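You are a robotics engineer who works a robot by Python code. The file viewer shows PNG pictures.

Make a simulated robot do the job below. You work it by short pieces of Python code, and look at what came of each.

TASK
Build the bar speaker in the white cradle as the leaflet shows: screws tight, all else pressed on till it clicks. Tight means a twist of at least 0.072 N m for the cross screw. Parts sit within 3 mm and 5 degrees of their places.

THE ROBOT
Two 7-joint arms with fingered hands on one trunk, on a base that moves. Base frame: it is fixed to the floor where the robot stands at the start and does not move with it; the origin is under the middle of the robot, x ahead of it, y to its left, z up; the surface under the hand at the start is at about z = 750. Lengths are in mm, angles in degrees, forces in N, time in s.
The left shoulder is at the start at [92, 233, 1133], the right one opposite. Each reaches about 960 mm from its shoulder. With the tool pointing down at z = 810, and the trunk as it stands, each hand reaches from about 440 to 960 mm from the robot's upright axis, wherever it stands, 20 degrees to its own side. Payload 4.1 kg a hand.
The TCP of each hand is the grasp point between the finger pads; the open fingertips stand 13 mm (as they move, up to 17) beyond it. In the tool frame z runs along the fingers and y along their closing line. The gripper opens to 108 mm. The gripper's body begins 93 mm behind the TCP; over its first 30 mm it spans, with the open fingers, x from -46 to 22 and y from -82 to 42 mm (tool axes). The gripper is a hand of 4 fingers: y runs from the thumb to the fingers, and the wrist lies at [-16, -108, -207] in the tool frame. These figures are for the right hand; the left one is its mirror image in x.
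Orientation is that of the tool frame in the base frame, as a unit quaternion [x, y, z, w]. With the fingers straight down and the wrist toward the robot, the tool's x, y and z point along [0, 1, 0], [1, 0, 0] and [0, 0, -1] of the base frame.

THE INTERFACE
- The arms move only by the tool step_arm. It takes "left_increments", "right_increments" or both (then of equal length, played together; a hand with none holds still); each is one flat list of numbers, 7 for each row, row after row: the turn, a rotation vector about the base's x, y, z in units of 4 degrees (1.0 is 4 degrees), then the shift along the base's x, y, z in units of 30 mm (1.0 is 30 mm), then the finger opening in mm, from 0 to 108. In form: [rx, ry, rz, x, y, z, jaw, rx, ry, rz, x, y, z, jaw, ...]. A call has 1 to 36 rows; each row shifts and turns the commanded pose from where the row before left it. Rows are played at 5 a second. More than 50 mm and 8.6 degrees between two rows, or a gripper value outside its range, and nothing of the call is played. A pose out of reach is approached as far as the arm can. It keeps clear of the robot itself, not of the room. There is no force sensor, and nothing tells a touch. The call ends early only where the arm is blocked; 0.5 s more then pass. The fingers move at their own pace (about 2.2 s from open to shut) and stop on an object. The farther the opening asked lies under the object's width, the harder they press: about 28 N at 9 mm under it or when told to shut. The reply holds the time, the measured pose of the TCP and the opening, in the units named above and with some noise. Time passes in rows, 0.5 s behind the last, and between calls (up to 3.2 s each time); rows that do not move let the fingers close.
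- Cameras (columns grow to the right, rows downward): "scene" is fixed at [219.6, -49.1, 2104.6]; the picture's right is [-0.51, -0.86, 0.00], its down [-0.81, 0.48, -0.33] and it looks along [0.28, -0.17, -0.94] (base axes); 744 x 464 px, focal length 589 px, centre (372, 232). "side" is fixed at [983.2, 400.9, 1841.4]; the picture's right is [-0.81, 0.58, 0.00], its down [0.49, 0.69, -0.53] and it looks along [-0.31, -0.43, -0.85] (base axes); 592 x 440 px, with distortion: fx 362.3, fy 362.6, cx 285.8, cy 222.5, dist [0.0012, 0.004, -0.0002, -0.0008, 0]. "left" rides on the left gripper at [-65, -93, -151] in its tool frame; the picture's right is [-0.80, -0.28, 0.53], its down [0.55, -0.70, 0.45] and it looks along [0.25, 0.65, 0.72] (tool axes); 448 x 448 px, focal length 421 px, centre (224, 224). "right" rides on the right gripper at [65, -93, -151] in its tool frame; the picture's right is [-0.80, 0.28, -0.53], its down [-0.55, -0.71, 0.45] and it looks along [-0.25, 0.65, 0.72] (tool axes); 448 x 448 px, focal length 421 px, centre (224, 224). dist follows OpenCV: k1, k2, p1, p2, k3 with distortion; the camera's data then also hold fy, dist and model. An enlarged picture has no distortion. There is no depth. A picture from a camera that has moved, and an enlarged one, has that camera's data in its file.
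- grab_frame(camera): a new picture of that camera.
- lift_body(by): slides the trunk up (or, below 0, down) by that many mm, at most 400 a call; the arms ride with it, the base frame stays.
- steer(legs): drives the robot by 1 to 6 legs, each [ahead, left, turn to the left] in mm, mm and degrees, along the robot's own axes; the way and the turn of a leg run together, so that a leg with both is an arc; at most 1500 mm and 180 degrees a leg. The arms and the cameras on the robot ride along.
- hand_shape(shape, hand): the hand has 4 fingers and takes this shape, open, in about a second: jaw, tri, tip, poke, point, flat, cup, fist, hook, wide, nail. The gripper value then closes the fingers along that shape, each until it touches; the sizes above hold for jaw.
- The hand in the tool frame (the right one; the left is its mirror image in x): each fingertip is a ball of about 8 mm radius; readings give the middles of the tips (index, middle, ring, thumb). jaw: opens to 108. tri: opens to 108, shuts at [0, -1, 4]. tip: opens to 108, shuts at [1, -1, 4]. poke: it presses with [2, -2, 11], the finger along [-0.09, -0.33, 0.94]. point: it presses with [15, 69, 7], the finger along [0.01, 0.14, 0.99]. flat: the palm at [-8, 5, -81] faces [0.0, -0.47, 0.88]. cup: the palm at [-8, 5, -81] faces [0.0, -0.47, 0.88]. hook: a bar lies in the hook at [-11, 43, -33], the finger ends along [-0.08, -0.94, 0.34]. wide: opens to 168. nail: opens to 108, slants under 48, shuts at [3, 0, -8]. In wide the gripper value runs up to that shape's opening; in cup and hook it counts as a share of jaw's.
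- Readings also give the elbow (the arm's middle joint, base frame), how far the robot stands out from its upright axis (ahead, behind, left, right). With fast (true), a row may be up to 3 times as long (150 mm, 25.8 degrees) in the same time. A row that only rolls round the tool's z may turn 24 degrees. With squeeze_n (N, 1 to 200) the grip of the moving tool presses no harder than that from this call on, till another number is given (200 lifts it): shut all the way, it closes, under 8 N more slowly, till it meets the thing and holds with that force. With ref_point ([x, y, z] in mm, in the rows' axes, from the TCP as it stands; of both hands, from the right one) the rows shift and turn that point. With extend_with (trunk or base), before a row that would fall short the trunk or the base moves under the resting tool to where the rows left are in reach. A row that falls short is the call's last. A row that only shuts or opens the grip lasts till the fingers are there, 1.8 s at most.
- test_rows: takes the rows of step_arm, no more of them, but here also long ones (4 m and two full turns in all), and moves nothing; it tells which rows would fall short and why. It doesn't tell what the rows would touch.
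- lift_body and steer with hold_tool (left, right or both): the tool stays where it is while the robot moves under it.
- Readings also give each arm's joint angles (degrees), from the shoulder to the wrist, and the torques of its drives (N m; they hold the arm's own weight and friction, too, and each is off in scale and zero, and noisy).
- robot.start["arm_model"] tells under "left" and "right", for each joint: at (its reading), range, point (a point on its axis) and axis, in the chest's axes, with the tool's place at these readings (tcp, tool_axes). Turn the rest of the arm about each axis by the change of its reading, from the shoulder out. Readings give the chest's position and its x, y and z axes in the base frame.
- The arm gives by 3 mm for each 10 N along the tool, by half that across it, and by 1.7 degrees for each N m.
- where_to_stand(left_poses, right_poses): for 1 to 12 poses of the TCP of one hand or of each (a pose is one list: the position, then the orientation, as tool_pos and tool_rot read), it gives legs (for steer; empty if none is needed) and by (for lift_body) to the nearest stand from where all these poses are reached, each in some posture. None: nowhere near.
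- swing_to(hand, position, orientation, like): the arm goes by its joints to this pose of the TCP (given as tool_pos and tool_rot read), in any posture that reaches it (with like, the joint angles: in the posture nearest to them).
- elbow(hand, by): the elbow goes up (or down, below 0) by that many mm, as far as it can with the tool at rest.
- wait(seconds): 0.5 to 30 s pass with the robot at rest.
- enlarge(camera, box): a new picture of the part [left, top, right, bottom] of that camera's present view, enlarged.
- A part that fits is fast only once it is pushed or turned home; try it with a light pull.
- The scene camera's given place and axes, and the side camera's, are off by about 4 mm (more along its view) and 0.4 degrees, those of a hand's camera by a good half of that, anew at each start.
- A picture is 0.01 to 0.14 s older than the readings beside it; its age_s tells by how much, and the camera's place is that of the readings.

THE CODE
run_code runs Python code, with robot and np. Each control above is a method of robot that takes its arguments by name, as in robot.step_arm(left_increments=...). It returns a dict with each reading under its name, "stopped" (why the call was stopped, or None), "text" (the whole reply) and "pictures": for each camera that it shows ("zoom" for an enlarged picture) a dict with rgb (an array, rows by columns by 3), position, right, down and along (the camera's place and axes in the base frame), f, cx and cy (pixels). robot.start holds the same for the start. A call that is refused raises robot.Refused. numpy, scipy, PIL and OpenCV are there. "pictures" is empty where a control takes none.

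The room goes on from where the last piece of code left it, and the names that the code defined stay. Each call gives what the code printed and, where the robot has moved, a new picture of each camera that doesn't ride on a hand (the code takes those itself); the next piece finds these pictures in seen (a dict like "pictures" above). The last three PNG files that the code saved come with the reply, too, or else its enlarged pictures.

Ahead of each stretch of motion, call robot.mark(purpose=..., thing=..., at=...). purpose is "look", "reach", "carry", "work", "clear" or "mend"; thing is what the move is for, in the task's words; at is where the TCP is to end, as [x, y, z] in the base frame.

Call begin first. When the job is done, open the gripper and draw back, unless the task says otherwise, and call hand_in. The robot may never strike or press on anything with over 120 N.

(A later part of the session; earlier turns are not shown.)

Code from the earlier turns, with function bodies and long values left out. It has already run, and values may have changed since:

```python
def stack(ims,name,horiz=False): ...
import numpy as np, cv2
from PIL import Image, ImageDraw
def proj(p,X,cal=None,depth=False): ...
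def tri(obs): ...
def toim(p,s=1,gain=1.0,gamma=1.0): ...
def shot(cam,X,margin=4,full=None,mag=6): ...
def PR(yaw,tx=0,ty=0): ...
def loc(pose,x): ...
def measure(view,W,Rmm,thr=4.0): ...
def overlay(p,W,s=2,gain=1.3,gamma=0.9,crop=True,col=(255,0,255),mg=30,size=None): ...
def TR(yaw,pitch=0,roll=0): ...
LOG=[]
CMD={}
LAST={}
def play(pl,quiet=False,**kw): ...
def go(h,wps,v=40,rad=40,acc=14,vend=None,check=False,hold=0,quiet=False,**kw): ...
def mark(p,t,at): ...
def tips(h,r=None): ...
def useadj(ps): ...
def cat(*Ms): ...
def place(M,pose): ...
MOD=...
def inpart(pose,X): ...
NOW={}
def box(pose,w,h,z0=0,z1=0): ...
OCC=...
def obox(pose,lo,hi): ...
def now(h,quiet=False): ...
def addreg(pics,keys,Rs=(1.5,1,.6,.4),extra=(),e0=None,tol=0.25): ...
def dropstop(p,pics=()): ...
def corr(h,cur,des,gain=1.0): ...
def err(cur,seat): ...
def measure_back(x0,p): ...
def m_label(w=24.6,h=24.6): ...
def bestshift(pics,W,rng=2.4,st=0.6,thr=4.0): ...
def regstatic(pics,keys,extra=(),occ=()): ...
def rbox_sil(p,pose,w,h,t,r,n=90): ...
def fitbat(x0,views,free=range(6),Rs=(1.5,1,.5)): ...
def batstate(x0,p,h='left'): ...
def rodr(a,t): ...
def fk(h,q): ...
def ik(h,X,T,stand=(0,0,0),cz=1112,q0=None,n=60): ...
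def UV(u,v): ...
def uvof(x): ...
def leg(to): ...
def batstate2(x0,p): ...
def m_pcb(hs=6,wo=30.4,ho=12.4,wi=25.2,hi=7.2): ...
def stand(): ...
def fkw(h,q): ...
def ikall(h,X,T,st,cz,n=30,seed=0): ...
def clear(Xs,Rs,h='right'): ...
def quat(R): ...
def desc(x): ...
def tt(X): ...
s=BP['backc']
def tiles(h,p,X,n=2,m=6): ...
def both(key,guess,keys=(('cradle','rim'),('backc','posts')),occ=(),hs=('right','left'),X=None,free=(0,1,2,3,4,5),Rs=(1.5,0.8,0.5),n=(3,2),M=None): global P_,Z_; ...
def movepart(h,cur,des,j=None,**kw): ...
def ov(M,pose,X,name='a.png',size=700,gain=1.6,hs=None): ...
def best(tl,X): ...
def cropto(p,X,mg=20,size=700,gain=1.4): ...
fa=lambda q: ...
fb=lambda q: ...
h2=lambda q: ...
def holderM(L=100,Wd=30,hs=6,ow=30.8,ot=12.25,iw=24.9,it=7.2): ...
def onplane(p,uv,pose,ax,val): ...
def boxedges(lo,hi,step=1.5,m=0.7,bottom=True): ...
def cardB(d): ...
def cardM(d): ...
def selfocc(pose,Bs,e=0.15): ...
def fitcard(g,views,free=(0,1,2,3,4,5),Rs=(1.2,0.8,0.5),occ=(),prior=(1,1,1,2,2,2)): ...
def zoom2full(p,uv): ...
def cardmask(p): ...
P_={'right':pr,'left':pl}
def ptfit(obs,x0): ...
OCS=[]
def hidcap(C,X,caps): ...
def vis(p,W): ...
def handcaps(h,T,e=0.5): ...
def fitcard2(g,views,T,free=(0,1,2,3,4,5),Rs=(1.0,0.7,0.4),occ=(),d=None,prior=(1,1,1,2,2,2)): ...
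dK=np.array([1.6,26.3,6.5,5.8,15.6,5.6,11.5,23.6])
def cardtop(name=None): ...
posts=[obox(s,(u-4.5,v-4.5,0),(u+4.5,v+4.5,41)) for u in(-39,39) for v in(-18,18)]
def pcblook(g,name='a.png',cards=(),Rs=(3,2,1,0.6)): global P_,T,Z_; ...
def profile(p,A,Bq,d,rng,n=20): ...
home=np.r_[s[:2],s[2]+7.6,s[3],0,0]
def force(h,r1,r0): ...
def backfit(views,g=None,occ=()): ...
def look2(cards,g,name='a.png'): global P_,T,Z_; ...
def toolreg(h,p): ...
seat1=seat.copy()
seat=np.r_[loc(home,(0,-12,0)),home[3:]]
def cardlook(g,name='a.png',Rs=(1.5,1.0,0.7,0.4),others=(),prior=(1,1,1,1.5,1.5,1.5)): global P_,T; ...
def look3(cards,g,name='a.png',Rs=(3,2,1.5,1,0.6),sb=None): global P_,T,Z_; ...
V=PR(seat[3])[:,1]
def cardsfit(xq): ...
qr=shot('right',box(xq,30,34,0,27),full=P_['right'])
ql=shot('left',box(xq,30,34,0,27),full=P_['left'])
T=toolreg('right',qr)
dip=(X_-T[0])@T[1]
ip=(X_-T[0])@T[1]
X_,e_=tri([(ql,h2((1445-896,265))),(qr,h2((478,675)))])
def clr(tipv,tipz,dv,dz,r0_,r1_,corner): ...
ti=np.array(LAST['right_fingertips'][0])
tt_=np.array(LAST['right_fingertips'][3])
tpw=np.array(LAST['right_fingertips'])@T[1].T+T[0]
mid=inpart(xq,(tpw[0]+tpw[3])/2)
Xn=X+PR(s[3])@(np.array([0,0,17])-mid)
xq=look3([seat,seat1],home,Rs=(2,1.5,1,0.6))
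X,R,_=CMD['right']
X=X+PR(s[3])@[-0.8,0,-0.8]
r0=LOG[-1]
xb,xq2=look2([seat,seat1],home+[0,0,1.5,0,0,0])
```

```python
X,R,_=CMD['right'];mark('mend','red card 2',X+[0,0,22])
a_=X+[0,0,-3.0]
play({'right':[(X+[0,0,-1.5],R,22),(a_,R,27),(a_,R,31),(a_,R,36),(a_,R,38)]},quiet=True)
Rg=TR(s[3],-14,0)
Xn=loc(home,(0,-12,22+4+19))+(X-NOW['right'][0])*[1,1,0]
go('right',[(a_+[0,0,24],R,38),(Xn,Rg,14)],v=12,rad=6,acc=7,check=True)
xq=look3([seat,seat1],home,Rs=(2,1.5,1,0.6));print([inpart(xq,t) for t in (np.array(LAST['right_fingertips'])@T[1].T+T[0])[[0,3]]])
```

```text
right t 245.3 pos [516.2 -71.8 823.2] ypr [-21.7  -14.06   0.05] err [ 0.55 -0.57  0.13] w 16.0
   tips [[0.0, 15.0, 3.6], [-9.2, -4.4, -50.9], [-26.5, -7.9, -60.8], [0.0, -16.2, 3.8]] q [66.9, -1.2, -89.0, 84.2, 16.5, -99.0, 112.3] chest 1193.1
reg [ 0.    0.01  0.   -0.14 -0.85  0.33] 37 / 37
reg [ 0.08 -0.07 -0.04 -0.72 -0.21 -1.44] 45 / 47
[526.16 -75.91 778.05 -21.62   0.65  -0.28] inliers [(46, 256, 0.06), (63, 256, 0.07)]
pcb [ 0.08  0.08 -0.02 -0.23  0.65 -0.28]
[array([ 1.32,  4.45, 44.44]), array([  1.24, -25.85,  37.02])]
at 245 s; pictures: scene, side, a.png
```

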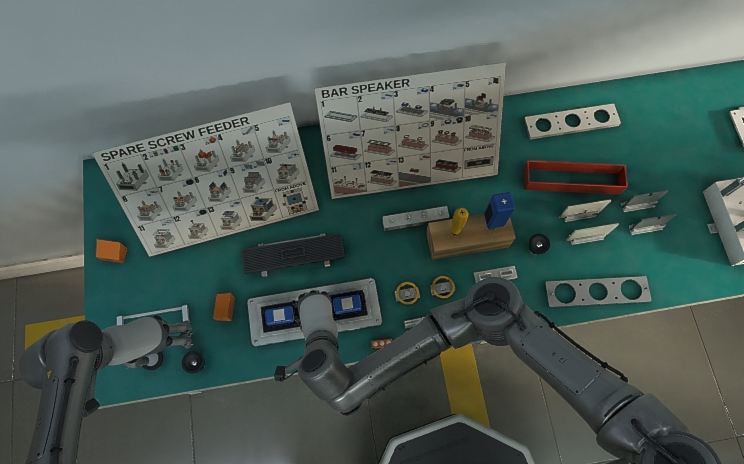

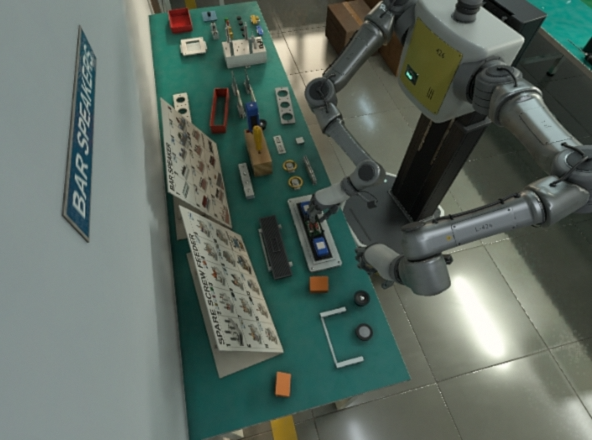

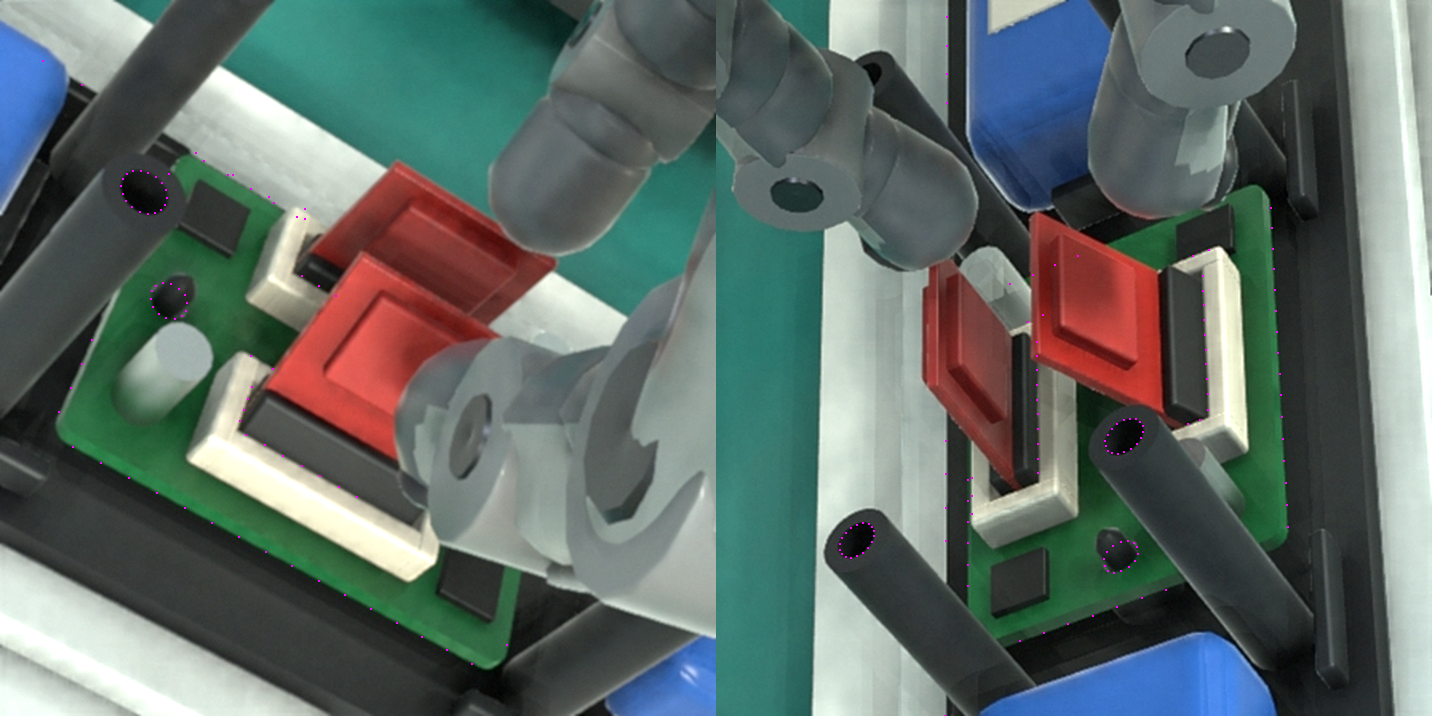

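```python
qr,ql=Z_['q'];f16=lambda q:tuple(np.array(q)/1.6*2)
obs=[(qr,f16((361,253)),(-12,0,26.3)),(qr,f16((381,293)),(-7.8,-2.8,23.6)),(qr,f16((326,378)),(-7.8,-2.8,11.5)),(qr,f16((262,386)),(-12,0,6.5)),(ql,f16((1034-716,352)),(-12,0,26.3)),(ql,f16((1032-716,214)),(12,0,26.3)),(ql,f16((1137-716,363)),(-7.8,-2.8,11.5))]
kt=ptfit(obs,seat+[0,0,3,0,-25,0]);print(err(kt,seat),[inpart(home,loc(kt,a)) for a in[(0,2.8,23.6),(0,-2.8,23.6)]])
X,R,_=CMD['right']
play({'right':[(X,R,9),(X,R,9)]},squeeze_n=200)
tq=inpart(xq,np.array(LAST['right_fingertips'][0])@T[1].T+T[0]);print(tq,inpart(xq,tips('right')[0]))
```

```text
[514.09 -70.64 780.95 -20.36 -24.86   0.51] res [0.48 0.54 0.77 0.4  0.18 0.25 0.72]
[ -0.43  -1.08   2.88   1.03 -24.86   0.51] [array([-0.45, -0.62, 23.12]), array([-0.35, -5.7 , 25.47])]
right t 246.5 pos [516.2 -71.9 823.1] ypr [-21.7  -14.06   0.05] err [ 0.55 -0.67  0.03] w 10.0
   tips [[1.6, 10.9, 4.2], [-9.2, -4.4, -50.9], [-27.0, -7.3, -58.4], [0.1, -13.3, 2.7]] q [66.9, -1.2, -89.0, 84.2, 16.5, -99.0, 112.3] chest 1193.1
[-0.29  0.61 42.92] [-1.43  1.35 43.62]
at 247 s; pictures: scene, side
```

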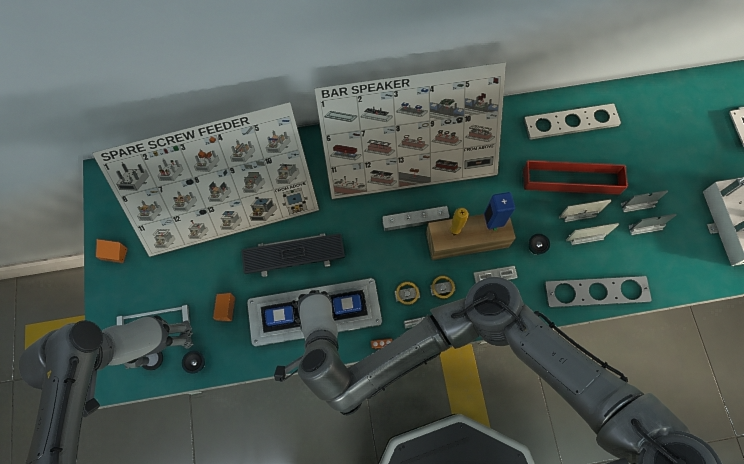

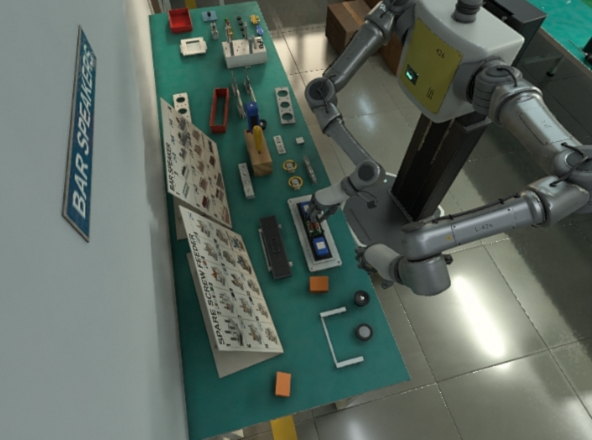

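```python
X,R,_=CMD['right'];t0=(tq+inpart(xq,tips('right')[0]))/2;Pq=PR(s[3])
def idx(v,z,u=-0.3): return X+Pq@(np.array([u,v,z])-t0)
mark('mend','red card 2',idx(-5.5,31.9));r0=LOG[-1]
go('right',[(idx(2.9,33.5),R,9),(idx(2.8,29.7),R,9)],v=5,rad=1.5,acc=4,quiet=True)
play({'right':[(idx(v,z),R,9) for v,z in[(1.2,30.1),(-0.6,30.6),(-2.4,31.0),(-4.2,31.4),(-5.8,31.7)]]});print(force('right',LAST,r0))
xq=look3([seat,seat1],home,Rs=(2,1.5,1,0.6));print([inpart(xq,t) for t in (np.array(LAST['right_fingertips'])@T[1].T+T[0])[[0,3]]])
```

```text
right t 249.0 pos [508.3 -69.9 810.4] ypr [-21.68 -13.99  -0.05] err [-0.83 -0.62 -1.1 ] w 10.5
   tips [[1.4, 12.6, 3.1], [-9.2, -4.4, -50.9], [-27.0, -7.3, -58.4], [0.1, -13.3, 2.7]] q [68.5, -1.3, -92.3, 84.5, 19.0, -98.1, 115.9] chest 1191.6
[ 0.18  1.52 -1.15]
reg [ 0.08 -0.08  0.01 -0.01 -0.78 -0.42] 39 / 40
reg [ 0.11 -0.06 -0.04 -0.78 -0.76 -1.76] 56 / 56
[526.34 -75.47 777.8  -21.     0.39   1.38] inliers [(43, 256, 0.1), (59, 256, 0.08)]
pcb [-0.39  0.09 -0.27  0.39  0.39  1.38]
[array([-0.34, -4.58, 32.7 ]), array([  0.76, -29.86,  27.03])]
at 249 s; pictures: scene, side, a.png
```

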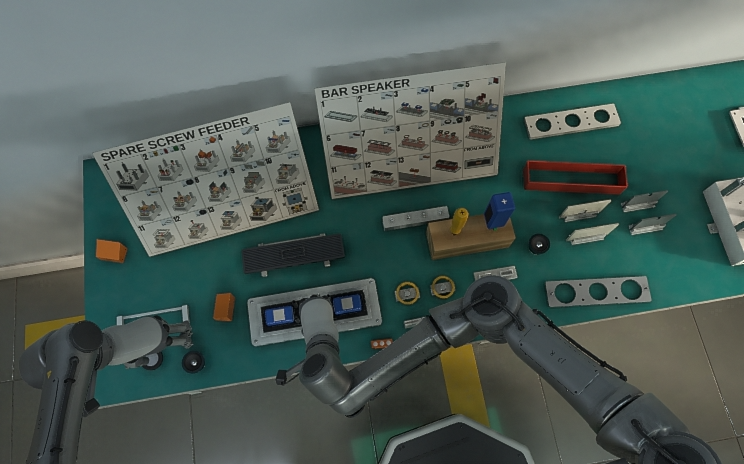

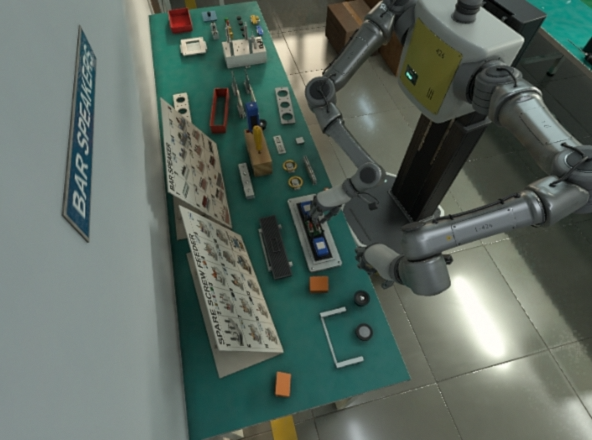

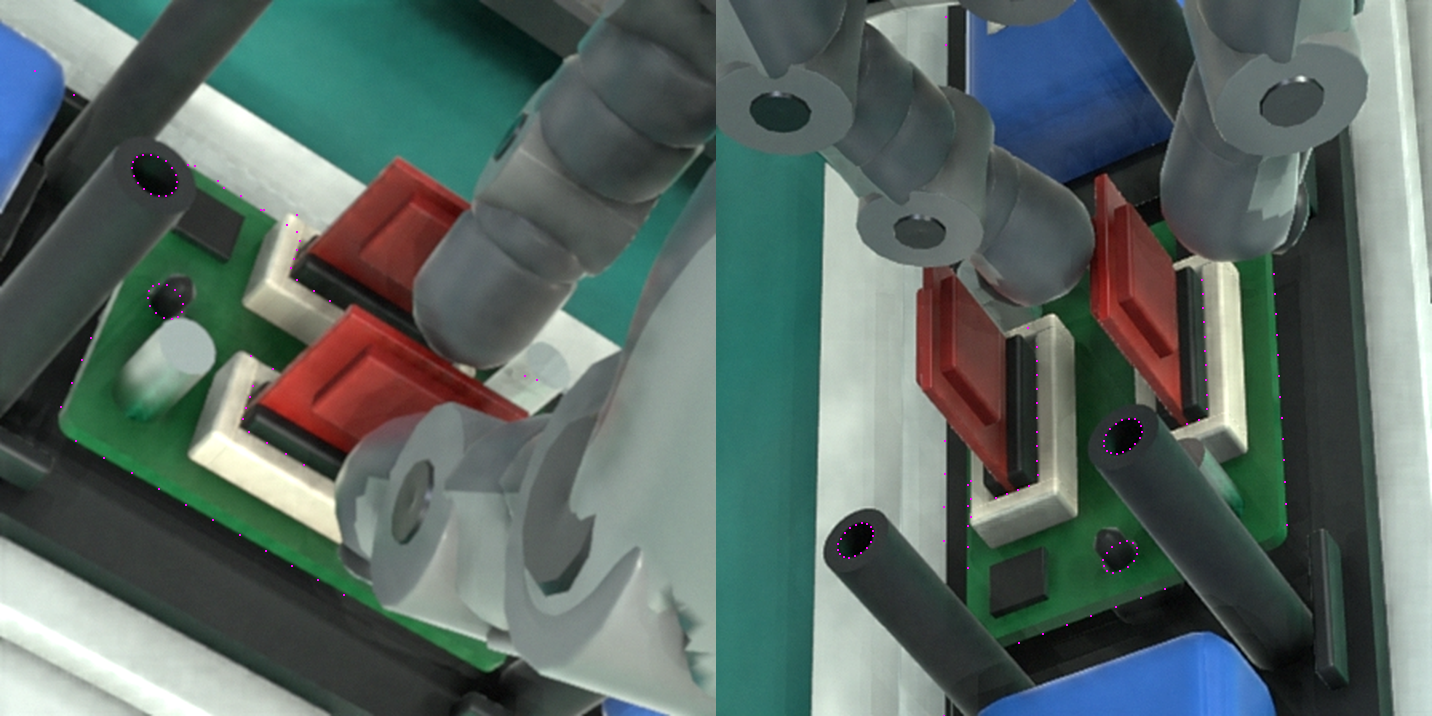

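```python
Z_['q']=(shot('right',box(xq,30,34,0,27),full=P_['right']),shot('left',box(xq,30,34,0,27),full=P_['left']));useadj(Z_['q']);kk=cardsfit(home)
def cardscan(xq,name='a.png'):
    qr,ql=Z_['q'];gs=[np.r_[loc(xq,(0,v,0)),xq[3:]] for v in(12,-12)];socks=[obox(xq,(-15.4,v-6.1,0),(15.4,v+6.1,5.8)) for v in(-12,12)];Ws={}
    for i in(0,1):
        OCC[:]=selfocc(gs[i],cardB(dK))+socks+posts+[obox(gs[1-i],(-12,-3,0),(12,3,26.5))];OCS[:]=handcaps('right',T)
        dzs=np.arange(-0.6,3.1,0.3);o=[sum(int(sum(m[4].clip(0,15).sum() for m in measure(q,place(MOD['card'],gs[i]+[0,0,dz,0,0,0]),0.2))/10) for q in(qr,ql)) for dz in dzs]
        print('card',i+1,'best dz',round(dzs[np.argmax(np.convolve(o,[1,2,1],'same'))],1),o)
        W=place(MOD['card'],gs[i]+[0,0,0.4,0,0,0]);Ws[i]=[W[vis(q,W)] for q in(qr,ql)]
    OCC[:]=[];OCS[:]=[]
    stack([overlay(q,cat(Ws[0][j],Ws[1][j]),s=2,crop=False,gain=1.9) for j,q in enumerate((qr,ql))],name,True)
cardscan(home)
```

```text
card 1 102 [-0.6  12.85  2.1 ] [1.73 1.05 0.57]
card 2 198 [  0.02 -12.23   1.71] [-0.76  1.05 -1.38]
card 1 best dz 2.4 [61, 53, 82, 80, 90, 87, 100, 112, 123, 146, 155, 146, 124]
card 2 best dz 0.9 [95, 131, 143, 172, 196, 198, 199, 187, 165, 154, 139, 133, 118]
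at 249 s; pictures: a.png
```

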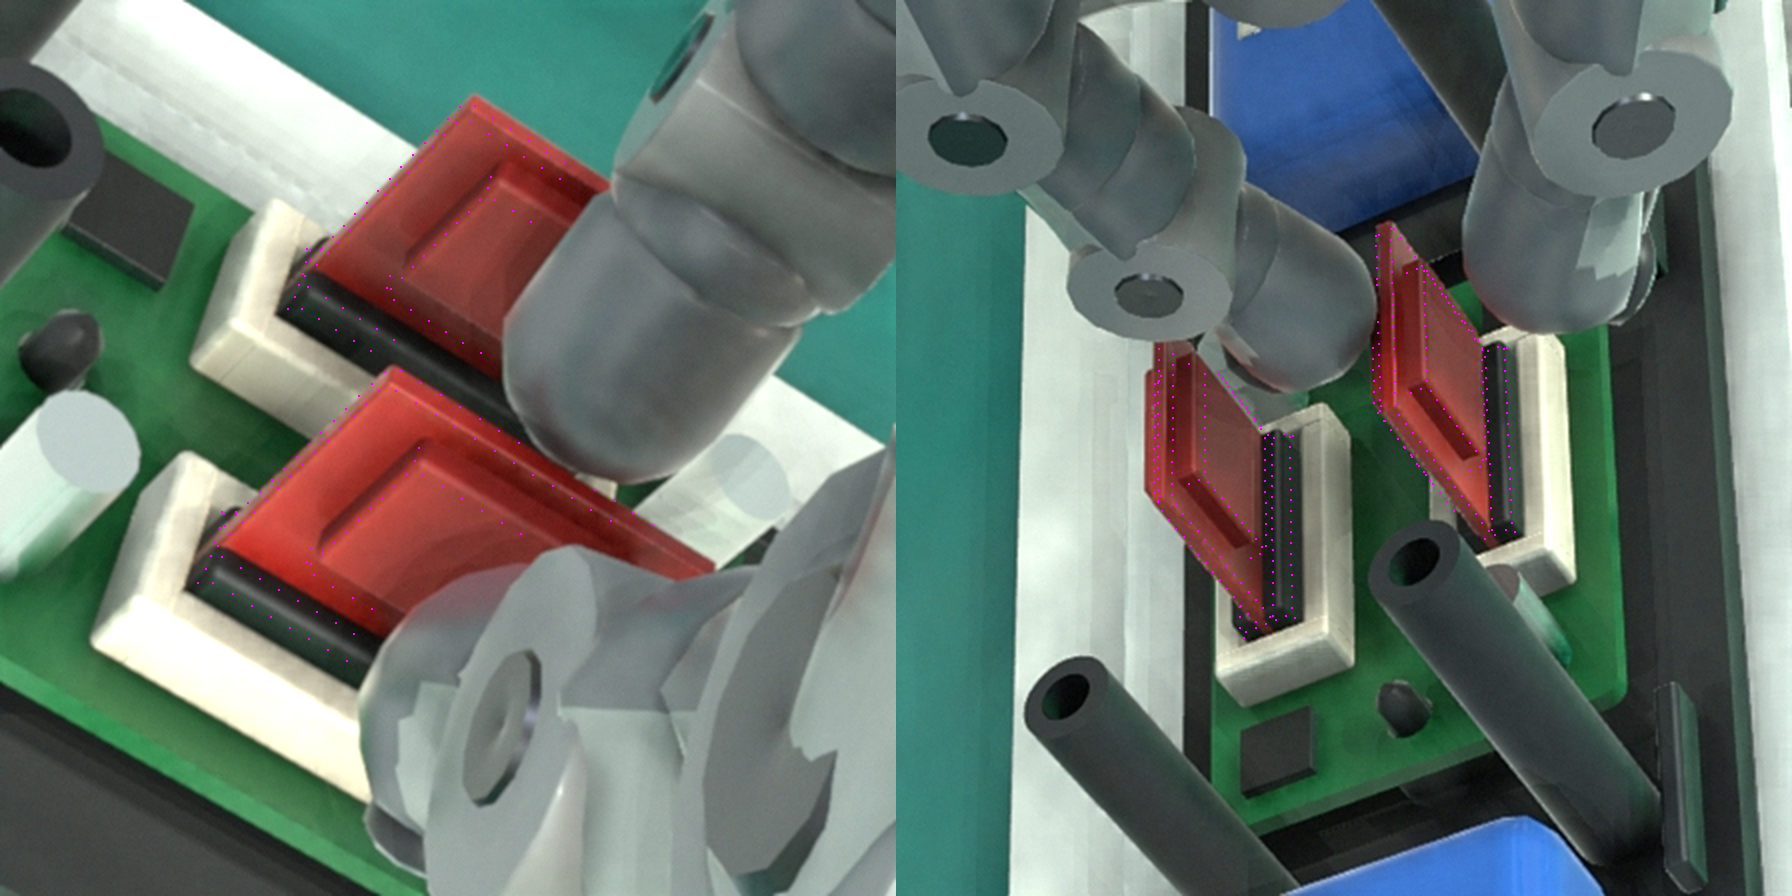

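```python
X,R,_=CMD['right'];tp_=np.array(LAST['right_fingertips'])[[0,3]];Rb=TR(s[3],-2.0,0)
off=X-(T[0]+np.array(LAST['right_tool_pos']))/2
Xtop=loc(home,(0,0,38.5))-Rb@tp_.mean(0)+off
mark('work','red cards',Xtop-[0,0,13])
go('right',[(X+[0,0,14],R,9),(Xtop+[0,0,3],Rb,9),(Xtop,Rb,9)],v=12,rad=[6,2],acc=7)
xq=look3([seat,seat1],home,Rs=(2,1.5,1,0.6));tpw=np.array(LAST['right_fingertips'])@T[1].T+T[0];print([inpart(xq,t) for t in tpw[[0,3]]],[inpart(xq,t) for t in tips('right')[[0,3]]])
```

```text
right t 250.8 pos [526.2 -77.  820. ] ypr [-21.7   -2.07  -0.02] err [-0.29 -1.4  -0.56] w 10.5
   tips [[1.4, 12.6, 3.1], [-9.2, -4.4, -50.9], [-27.0, -7.3, -58.4], [0.1, -13.3, 2.7]] q [69.5, 0.8, -84.3, 82.6, 29.5, -93.1, 108.3] chest 1193.4
reg [-0.   -0.05  0.01 -0.33 -1.16 -0.02] 36 / 39
reg [ 0.13 -0.01 -0.05 -0.5  -0.65 -1.54] 60 / 63
[526.1  -75.67 778.23 -21.58   0.54  -0.27] inliers [(66, 256, 0.06), (72, 256, 0.1)]
pcb [-0.13 -0.06  0.16 -0.19  0.54 -0.27]
[array([ 0.03, 12.7 , 38.71]), array([  1.24, -13.2 ,  38.48])] [array([ 0.01, 13.66, 39.  ]), array([  1.26, -12.25,  38.71])]
at 251 s; pictures: scene, side, a.png
```

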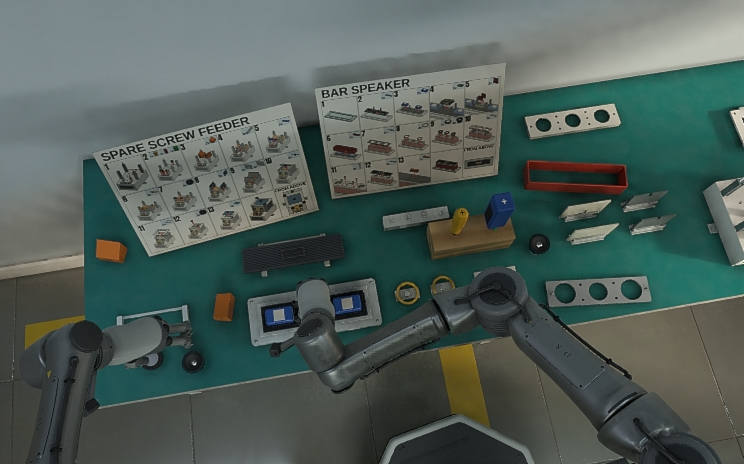

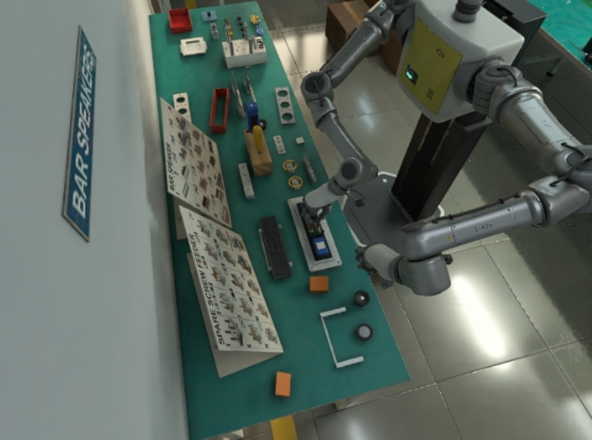

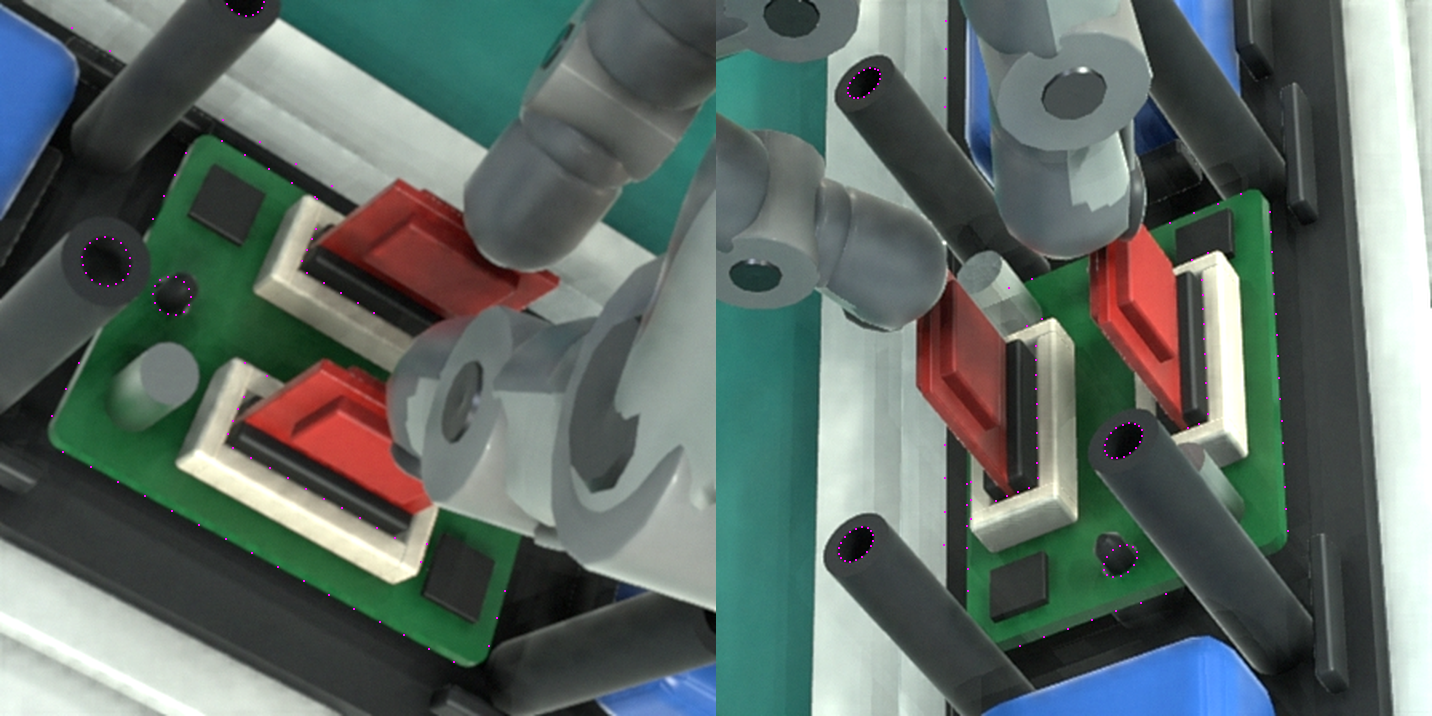

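```python
def snap():
    Z_['q']=(shot('right',box(home,30,34,0,27),full=P_['right']),shot('left',box(home,30,34,0,27),full=P_['left']));useadj(Z_['q']);return Z_['q']
def rect_card(q,pose,v,nm=None):
    """picture warped onto the card's near face"""
    us=np.arange(-18,18,0.08);zs=np.arange(31,-1,-0.08);U,Zz=np.meshgrid(us,zs);Q=proj(q,loc(pose,np.stack([U,0*U+v-0.8,Zz],-1).reshape(-1,3))).reshape(*U.shape,2)-0.5
    im=toim({'rgb':cv2.remap(q['rgb'],Q[...,0].astype(np.float32),Q[...,1].astype(np.float32),cv2.INTER_CUBIC)},1,1.8);d=ImageDraw.Draw(im)
    for z_ in(6.5,26.8):d.line([0,(31-z_)/0.08,450,(31-z_)/0.08],fill=(0,255,255))
    return im
pre=snap();ims_pre=[rect_card(pre[0],home,v) for v in(12,-12)]
X,R,_=CMD['right'];r0=LOG[-1];Xtop=X+Pq@[-0.5,-0.2,0]
go('right',[(Xtop+[0,0,-13.3]-0.6*V,R,9)],v=3,acc=4,hold=1);print(force('right',LAST,r0))
xq=look3([seat,seat1],home,Rs=(2,1.5,1,0.6));mid_=snap();ims_mid=[rect_card(mid_[0],xq,v) for v in(12,-12)]
go('right',[(Xtop+[0,0,-6]-0.3*V,R,9),(Xtop+[0,0,1],R,9)],v=5,rad=0,acc=4)
xq=look3([seat,seat1],home,Rs=(2,1.5,1,0.6));post_=snap();ims_post=[rect_card(post_[0],xq,v) for v in(12,-12)]
cardscan(xq)
im=Image.new('RGB',(1350,800))
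for i,a in enumerate((ims_pre,ims_mid,ims_post)):
    for j in(0,1):im.paste(a[j],(450*i,400*j))
im.save('b.png')
```

```text
right t 252.5 pos [527.1 -74.6 814.2] ypr [-21.86  -2.1    0.24] err [1.17 0.24 6.94] w 7.5
   tips [[1.3, 11.3, 5.0], [-9.2, -4.4, -50.9], [-27.0, -7.3, -58.4], [-0.1, -12.0, 2.7]] q [69.0, 0.4, -84.7, 81.5, 28.8, -92.4, 108.2] chest 1194.7
[ -2.62   3.14 -19.42]
reg [-0.   -0.06  0.    0.16 -0.92 -0.55] 39 / 39
reg [ 0.   -0.05 -0.06  0.8   0.01 -0.07] 53 / 63
[526.11 -75.57 778.09 -21.78   1.48  -0.38] inliers [(66, 256, 0.08), (72, 256, 0.1)]
pcb [-0.22 -0.09  0.03 -0.39  1.48 -0.38]
right t 253.7 pos [526.9 -76.1 821.3] ypr [-21.86  -1.97   0.05] err [ 0.41 -1.04 -0.26] w 10.3
   tips [[0.8, 11.8, 4.9], [-9.2, -4.4, -50.9], [-27.0, -7.3, -58.4], [-0.1, -14.1, 2.6]] q [69.3, 0.6, -84.0, 82.3, 29.1, -93.3, 107.9] chest 1193.3
reg [-0.01 -0.05  0.   -0.62 -1.51  0.21] 36 / 39
reg [ 0.04 -0.16 -0.02 -0.64 -0.2  -0.95] 73 / 76
[526.21 -75.58 778.08 -21.69   0.28  -0.18] inliers [(68, 256, 0.07), (75, 256, 0.15)]
pcb [-0.25  0.01  0.02 -0.3   0.28 -0.18]
card 1 best dz 0.6 [92, 119, 141, 190, 211, 197, 178, 167, 150, 125, 104, 97, 89]
card 2 best dz 0.6 [103, 169, 191, 259, 273, 255, 194, 190, 172, 166, 133, 133, 131]
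at 254 s; pictures: scene, side, a.png, b.png
```

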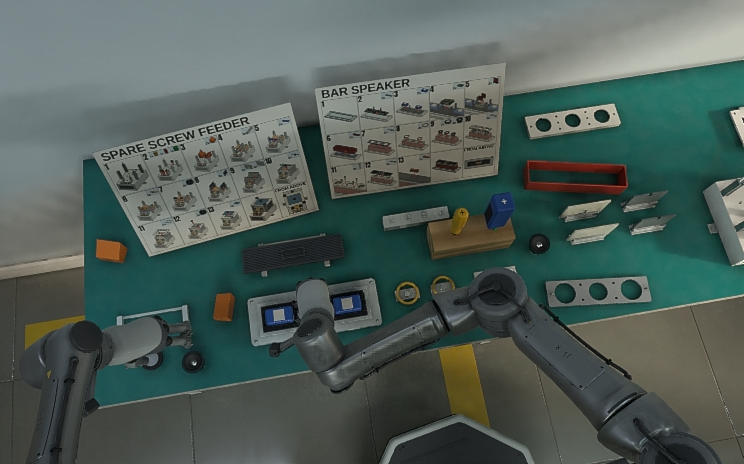

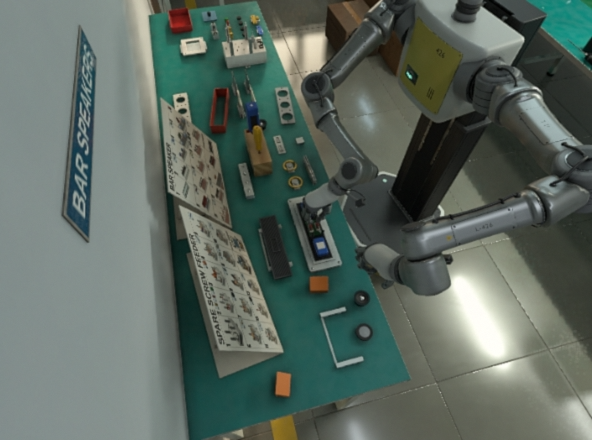

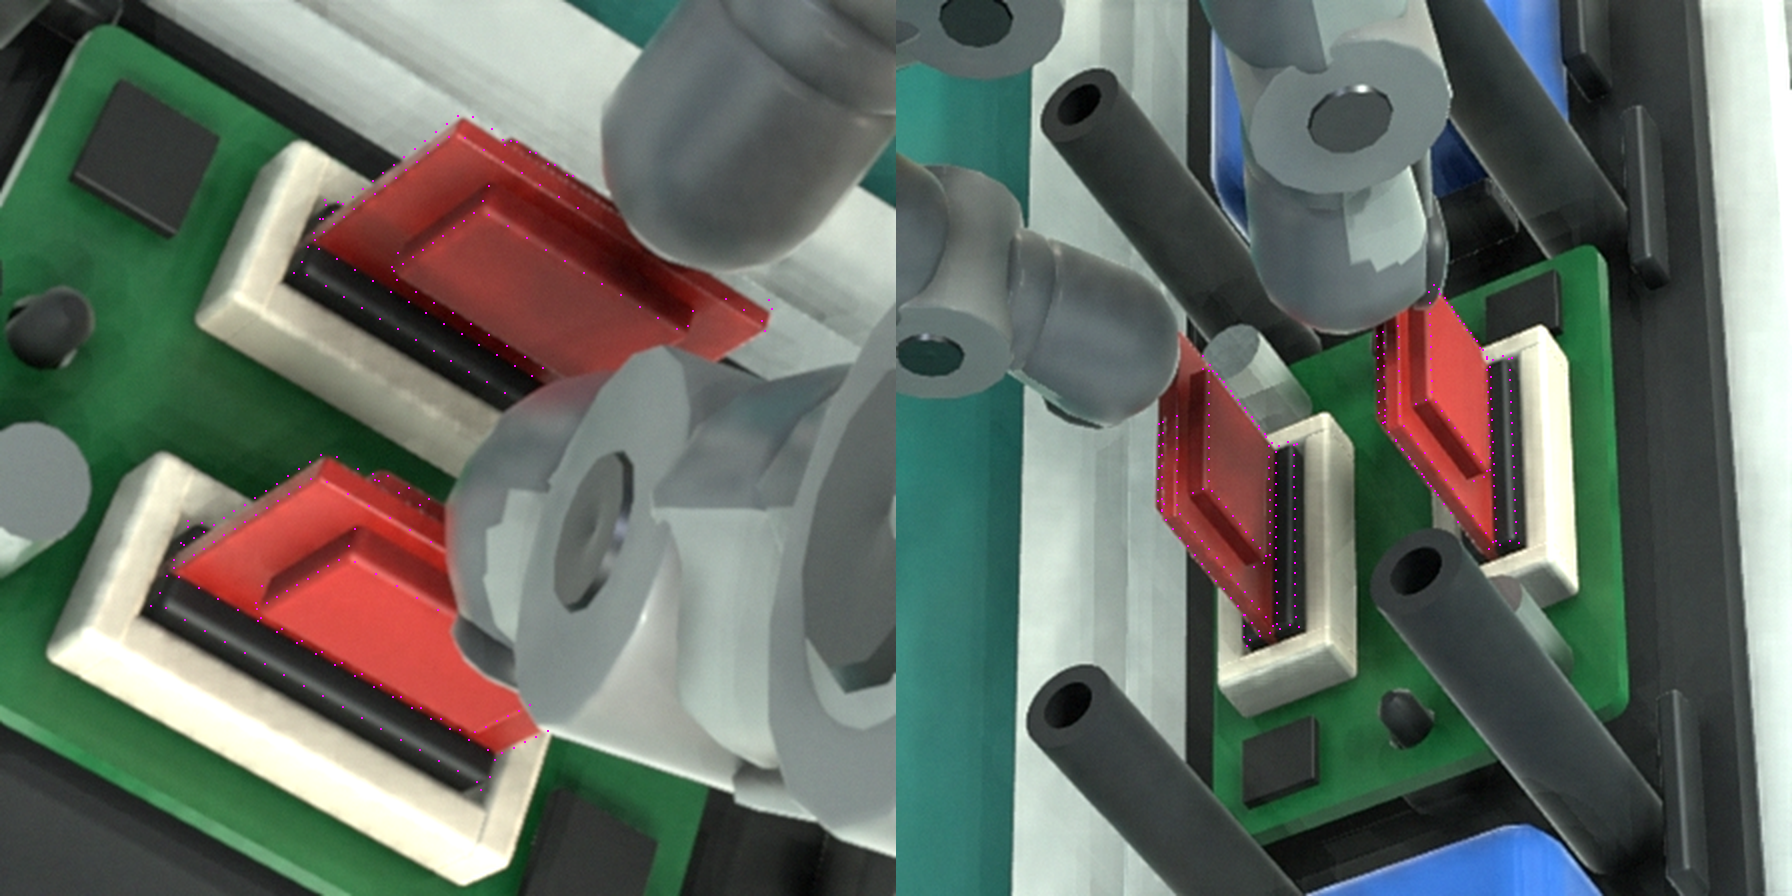

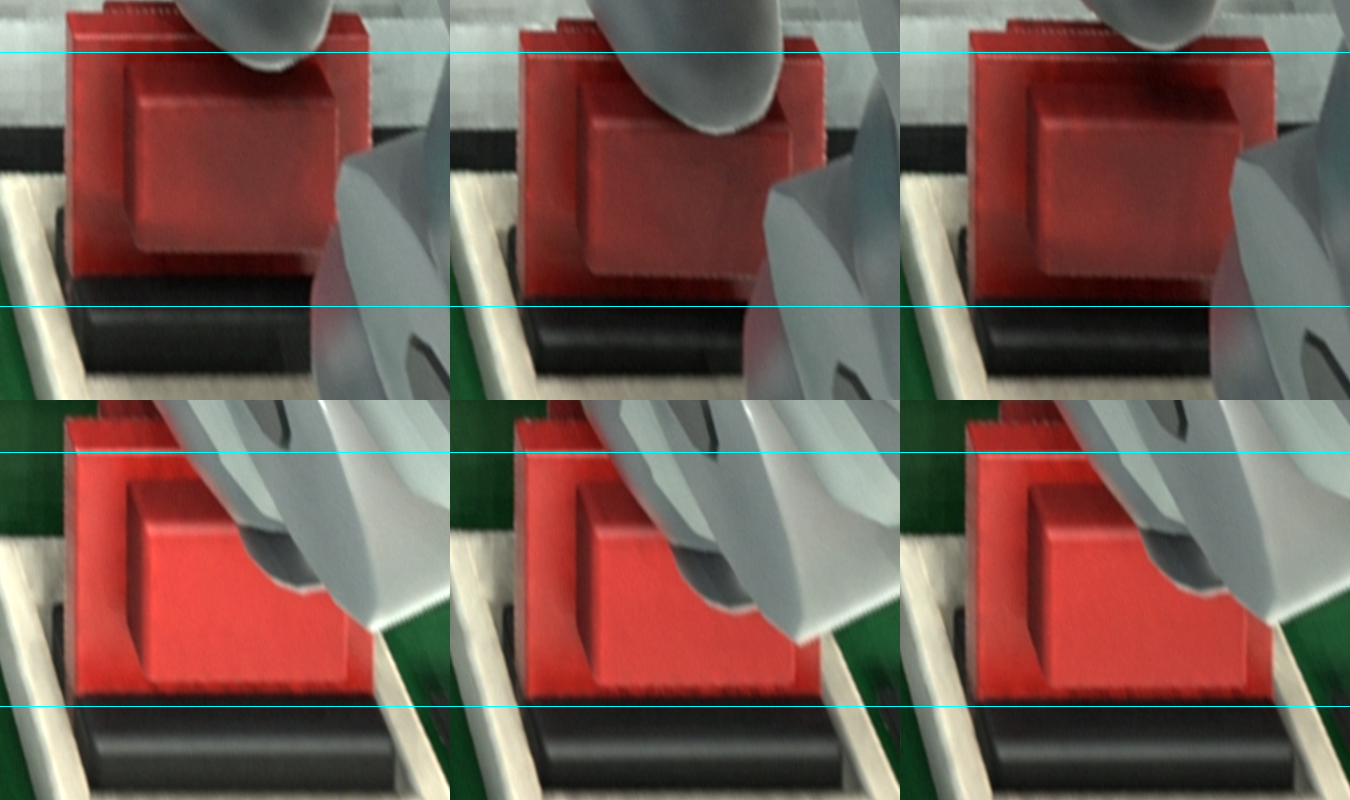

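```python
def rect_end(q,pose):
    vs=np.arange(22,-22,-0.09);zs=np.arange(31,-3,-0.09);Vv,Zz=np.meshgrid(vs,zs);Q=proj(q,loc(pose,np.stack([0*Vv-12,Vv,Zz],-1).reshape(-1,3))).reshape(*Vv.shape,2)-0.5
    im=toim({'rgb':cv2.remap(q['rgb'],Q[...,0].astype(np.float32),Q[...,1].astype(np.float32),cv2.INTER_CUBIC)},1,1.8);d=ImageDraw.Draw(im)
    for z_ in(6.5,26.8):d.line([0,(31-z_)/0.09,500,(31-z_)/0.09],fill=(0,255,255))
    for v_ in(12,-12):d.line([(22-v_)/0.09,0,(22-v_)/0.09,400],fill=(0,255,255))
    return im
im=Image.new('RGB',(1470,760))
for i,a in enumerate((pre,mid_,post_)):
    for j in(0,1):im.paste(rect_end(a[j],home),(490*i,380*j))
im.save('a.png')
```

```text
at 254 s; pictures: a.png
```

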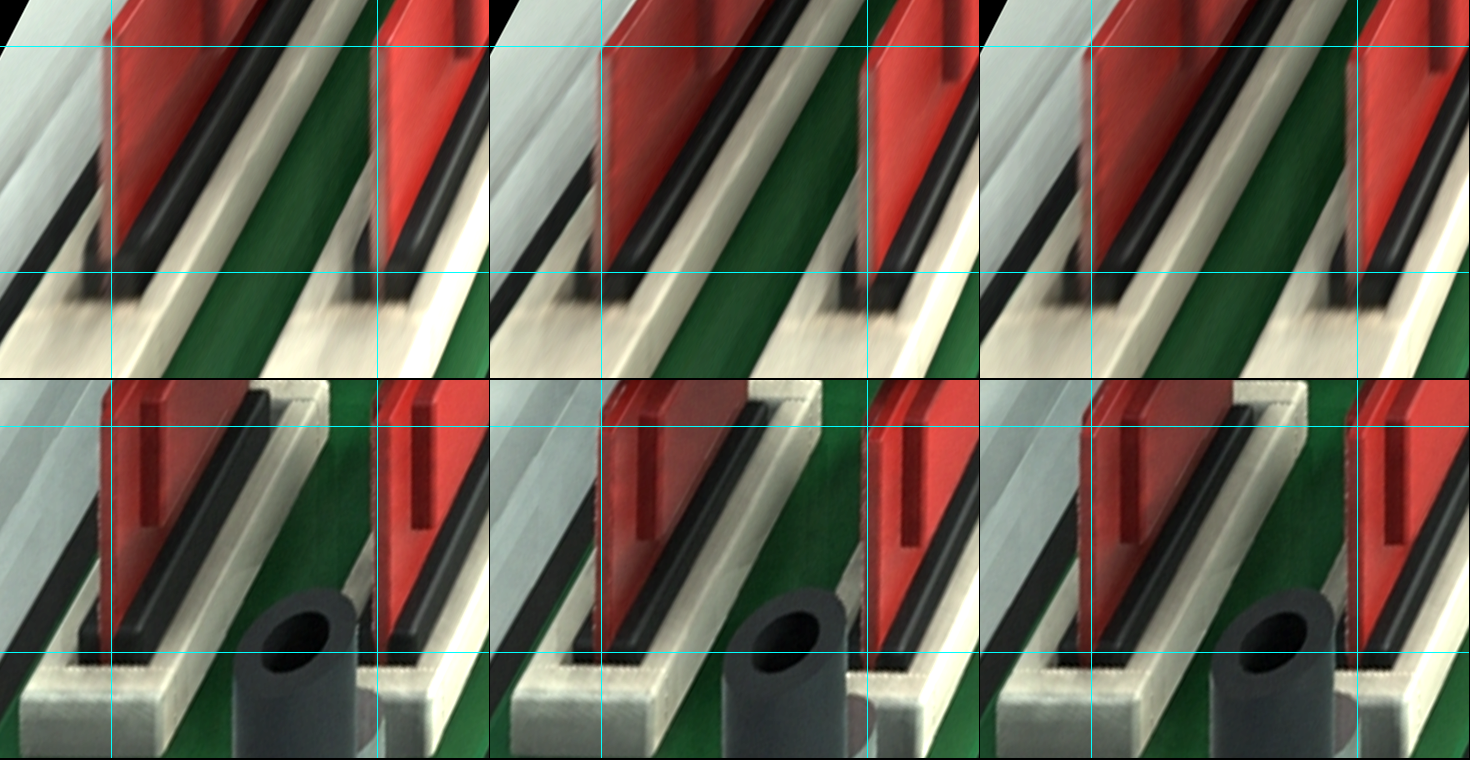

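```python
X,R,_=CMD['right'];tpw=np.array(LAST['right_fingertips'])@T[1].T+T[0];mid=(inpart(xq,(tpw[0]+tpw[3])/2)+inpart(xq,tips('right')[[0,3]].mean(0)))/2;print(mid)
Xn=X+Pq@(np.array([0,0,15.3])-mid)
mark('work','red cards',Xn)
play({'right':[(X,R,24),(X,R,38),(X,R,38)]},quiet=True)
go('right',[(Xn,R,38)],v=8,acc=6)
print([inpart(xq,t) for t in tips('right')[[0,3]]])
play({'right':[(Xn,R,25)]*2},squeeze_n=1)
xq=look3([seat,seat1],home,Rs=(2,1.5,1,0.6));print([inpart(xq,t) for t in (np.array(LAST['right_fingertips'])@T[1].T+T[0])[[0,3]]])
t1=snap();stack([rect_end(t1[j],home) for j in(0,1)],'b.png',True)
```

```text
[ 0.16 -0.41 39.1 ]
right t 256.5 pos [527.1 -74.9 796. ] ypr [-21.86  -1.97   0.05] err [ 0.17  0.16 -1.76] w 36.9
   tips [[0.0, 25.9, 3.4], [-9.2, -4.4, -50.9], [-27.0, -7.3, -58.4], [-2.7, -26.5, 3.5]] q [68.2, 0.1, -86.3, 80.1, 28.4, -90.7, 108.9] chest 1193.3
[array([-0.83, 26.65, 15.29]), array([  1.7 , -25.73,  13.62])]
right t 258.2 pos [527.2 -74.7 796.4] ypr [-21.86  -1.97   0.05] err [ 0.27  0.36 -1.36] w 25.1
   tips [[-0.1, 20.4, 5.5], [-9.2, -4.4, -50.9], [-27.3, -7.9, -59.8], [-1.0, -22.9, 4.7]] q [68.3, 0.1, -86.3, 80.1, 28.4, -90.7, 108.9] chest 1193.3
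reg [ 0.01 -0.08 -0.03 -0.68 -1.39 -0.27] 38 / 40
reg [ 0.01 -0.12 -0.09 -0.45  0.67 -0.37] 52 / 53
[526.61 -75.56 778.17 -21.17  -0.11  -0.25] inliers [(39, 256, 0.06), (46, 256, 0.11)]
pcb [-0.41  0.37  0.1   0.22 -0.11 -0.25]
[array([ 1.79, 20.69, 14.25]), array([  2.23, -22.61,  13.42])]
at 258 s; pictures: scene, side, a.png, b.png
```

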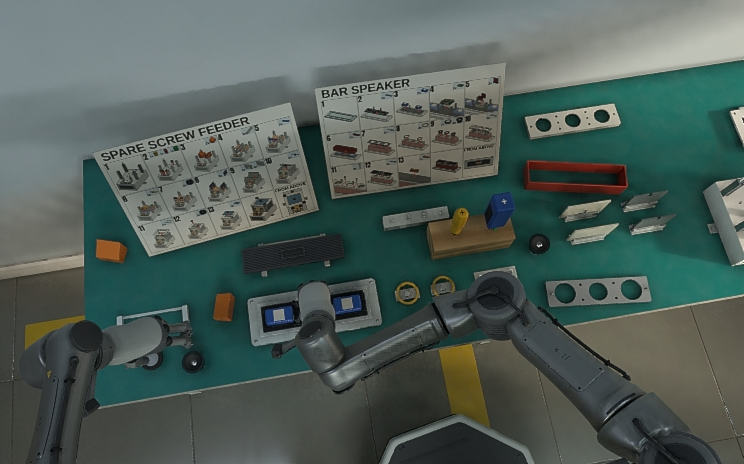

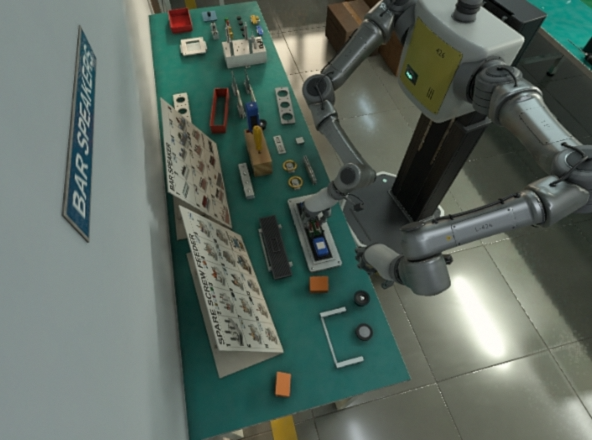

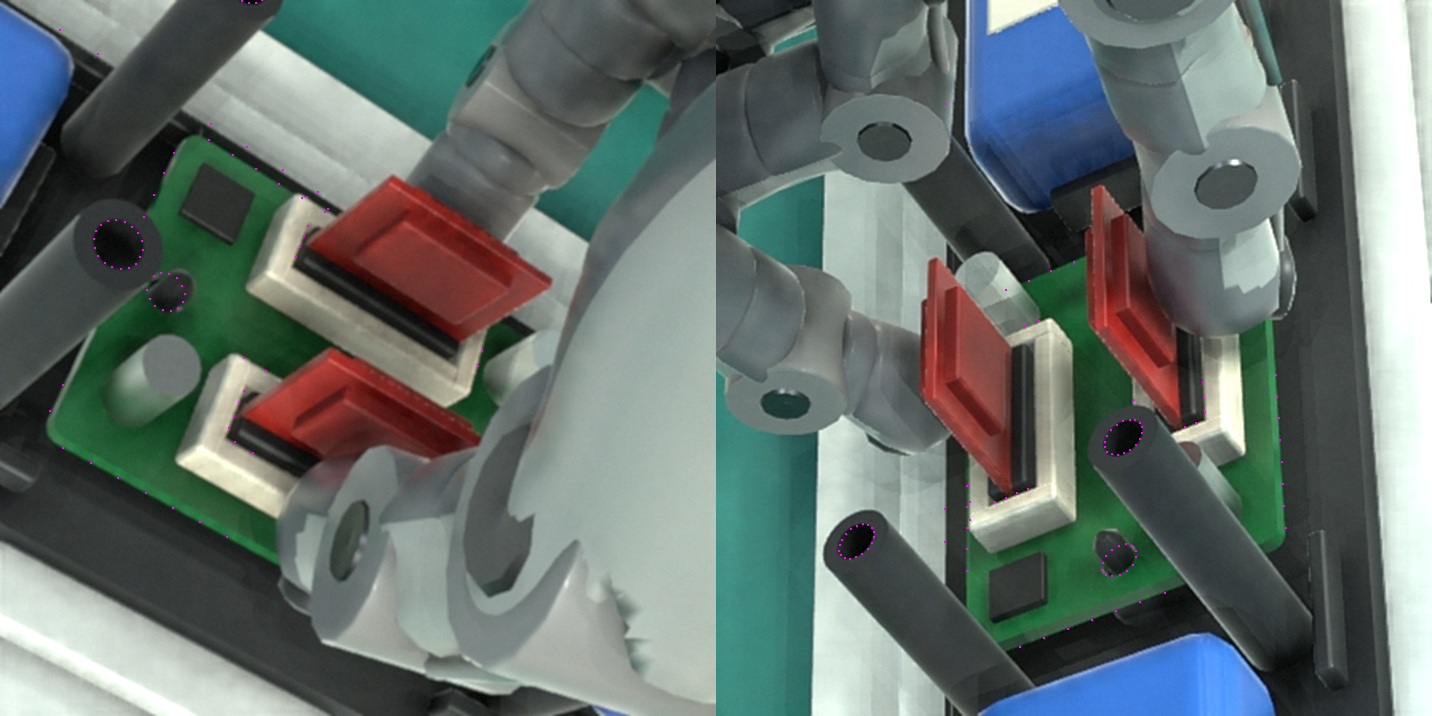

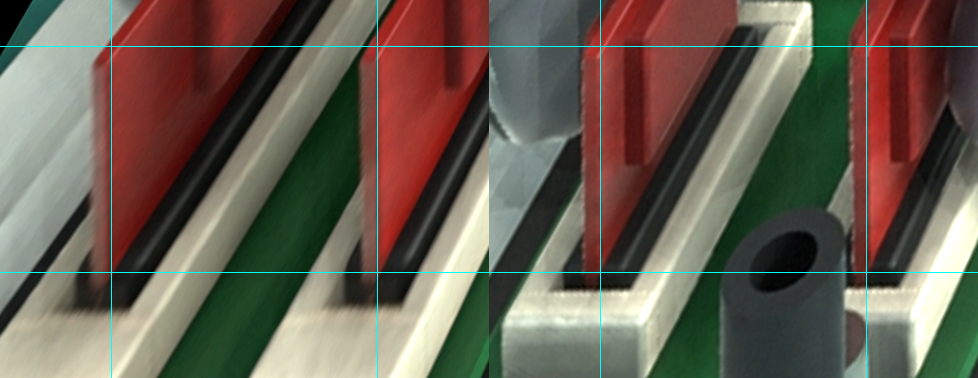

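```python
X,R,_=CMD['right'];r0=LOG[-1]
go('right',[(X+[0,0,3.0],R,25)],v=2,acc=4,hold=2);print(force('right',LAST,r0))
xb,xq2=look2([seat,seat1],home+[0,0,0.8,0,0,0]);t2=snap();stack([rect_end(t2[j],xq2) for j in(0,1)],'b.png',True)
```

```text
right t 259.4 pos [527.1 -76.1 799.8] ypr [-21.86  -1.97   0.05] err [ 0.17 -1.04 -0.96] w 26.3
   tips [[0.2, 20.2, 3.9], [-9.2, -4.4, -50.9], [-27.3, -7.9, -59.8], [-1.1, -20.1, 2.0]] q [68.4, 0.1, -86.1, 80.2, 28.5, -90.9, 108.8] chest 1193.3
[ 0.32 -1.05  1.44]
reg [-0.03 -0.01  0.13  0.09  0.78 -0.82] 61 / 61
reg [ 0.16 -0.01 -0.01  0.17  0.04 -0.95] 140 / 147
[526.   -74.21 770.97 -21.59  -0.37  -0.2 ] inliers [(39, 180, 0.05), (43, 180, 0.05)]
back [-1.44 -0.69  0.51 -0.2  -0.37 -0.2 ]
[526.79 -75.19 778.21 -21.07   3.39   0.99] inliers [(29, 256, 0.19), (52, 256, 0.09)]
pcb on back [0.64 1.05 7.25] [0.52 3.76 1.19]
at 260 s; pictures: scene, side, a.png, b.png
```

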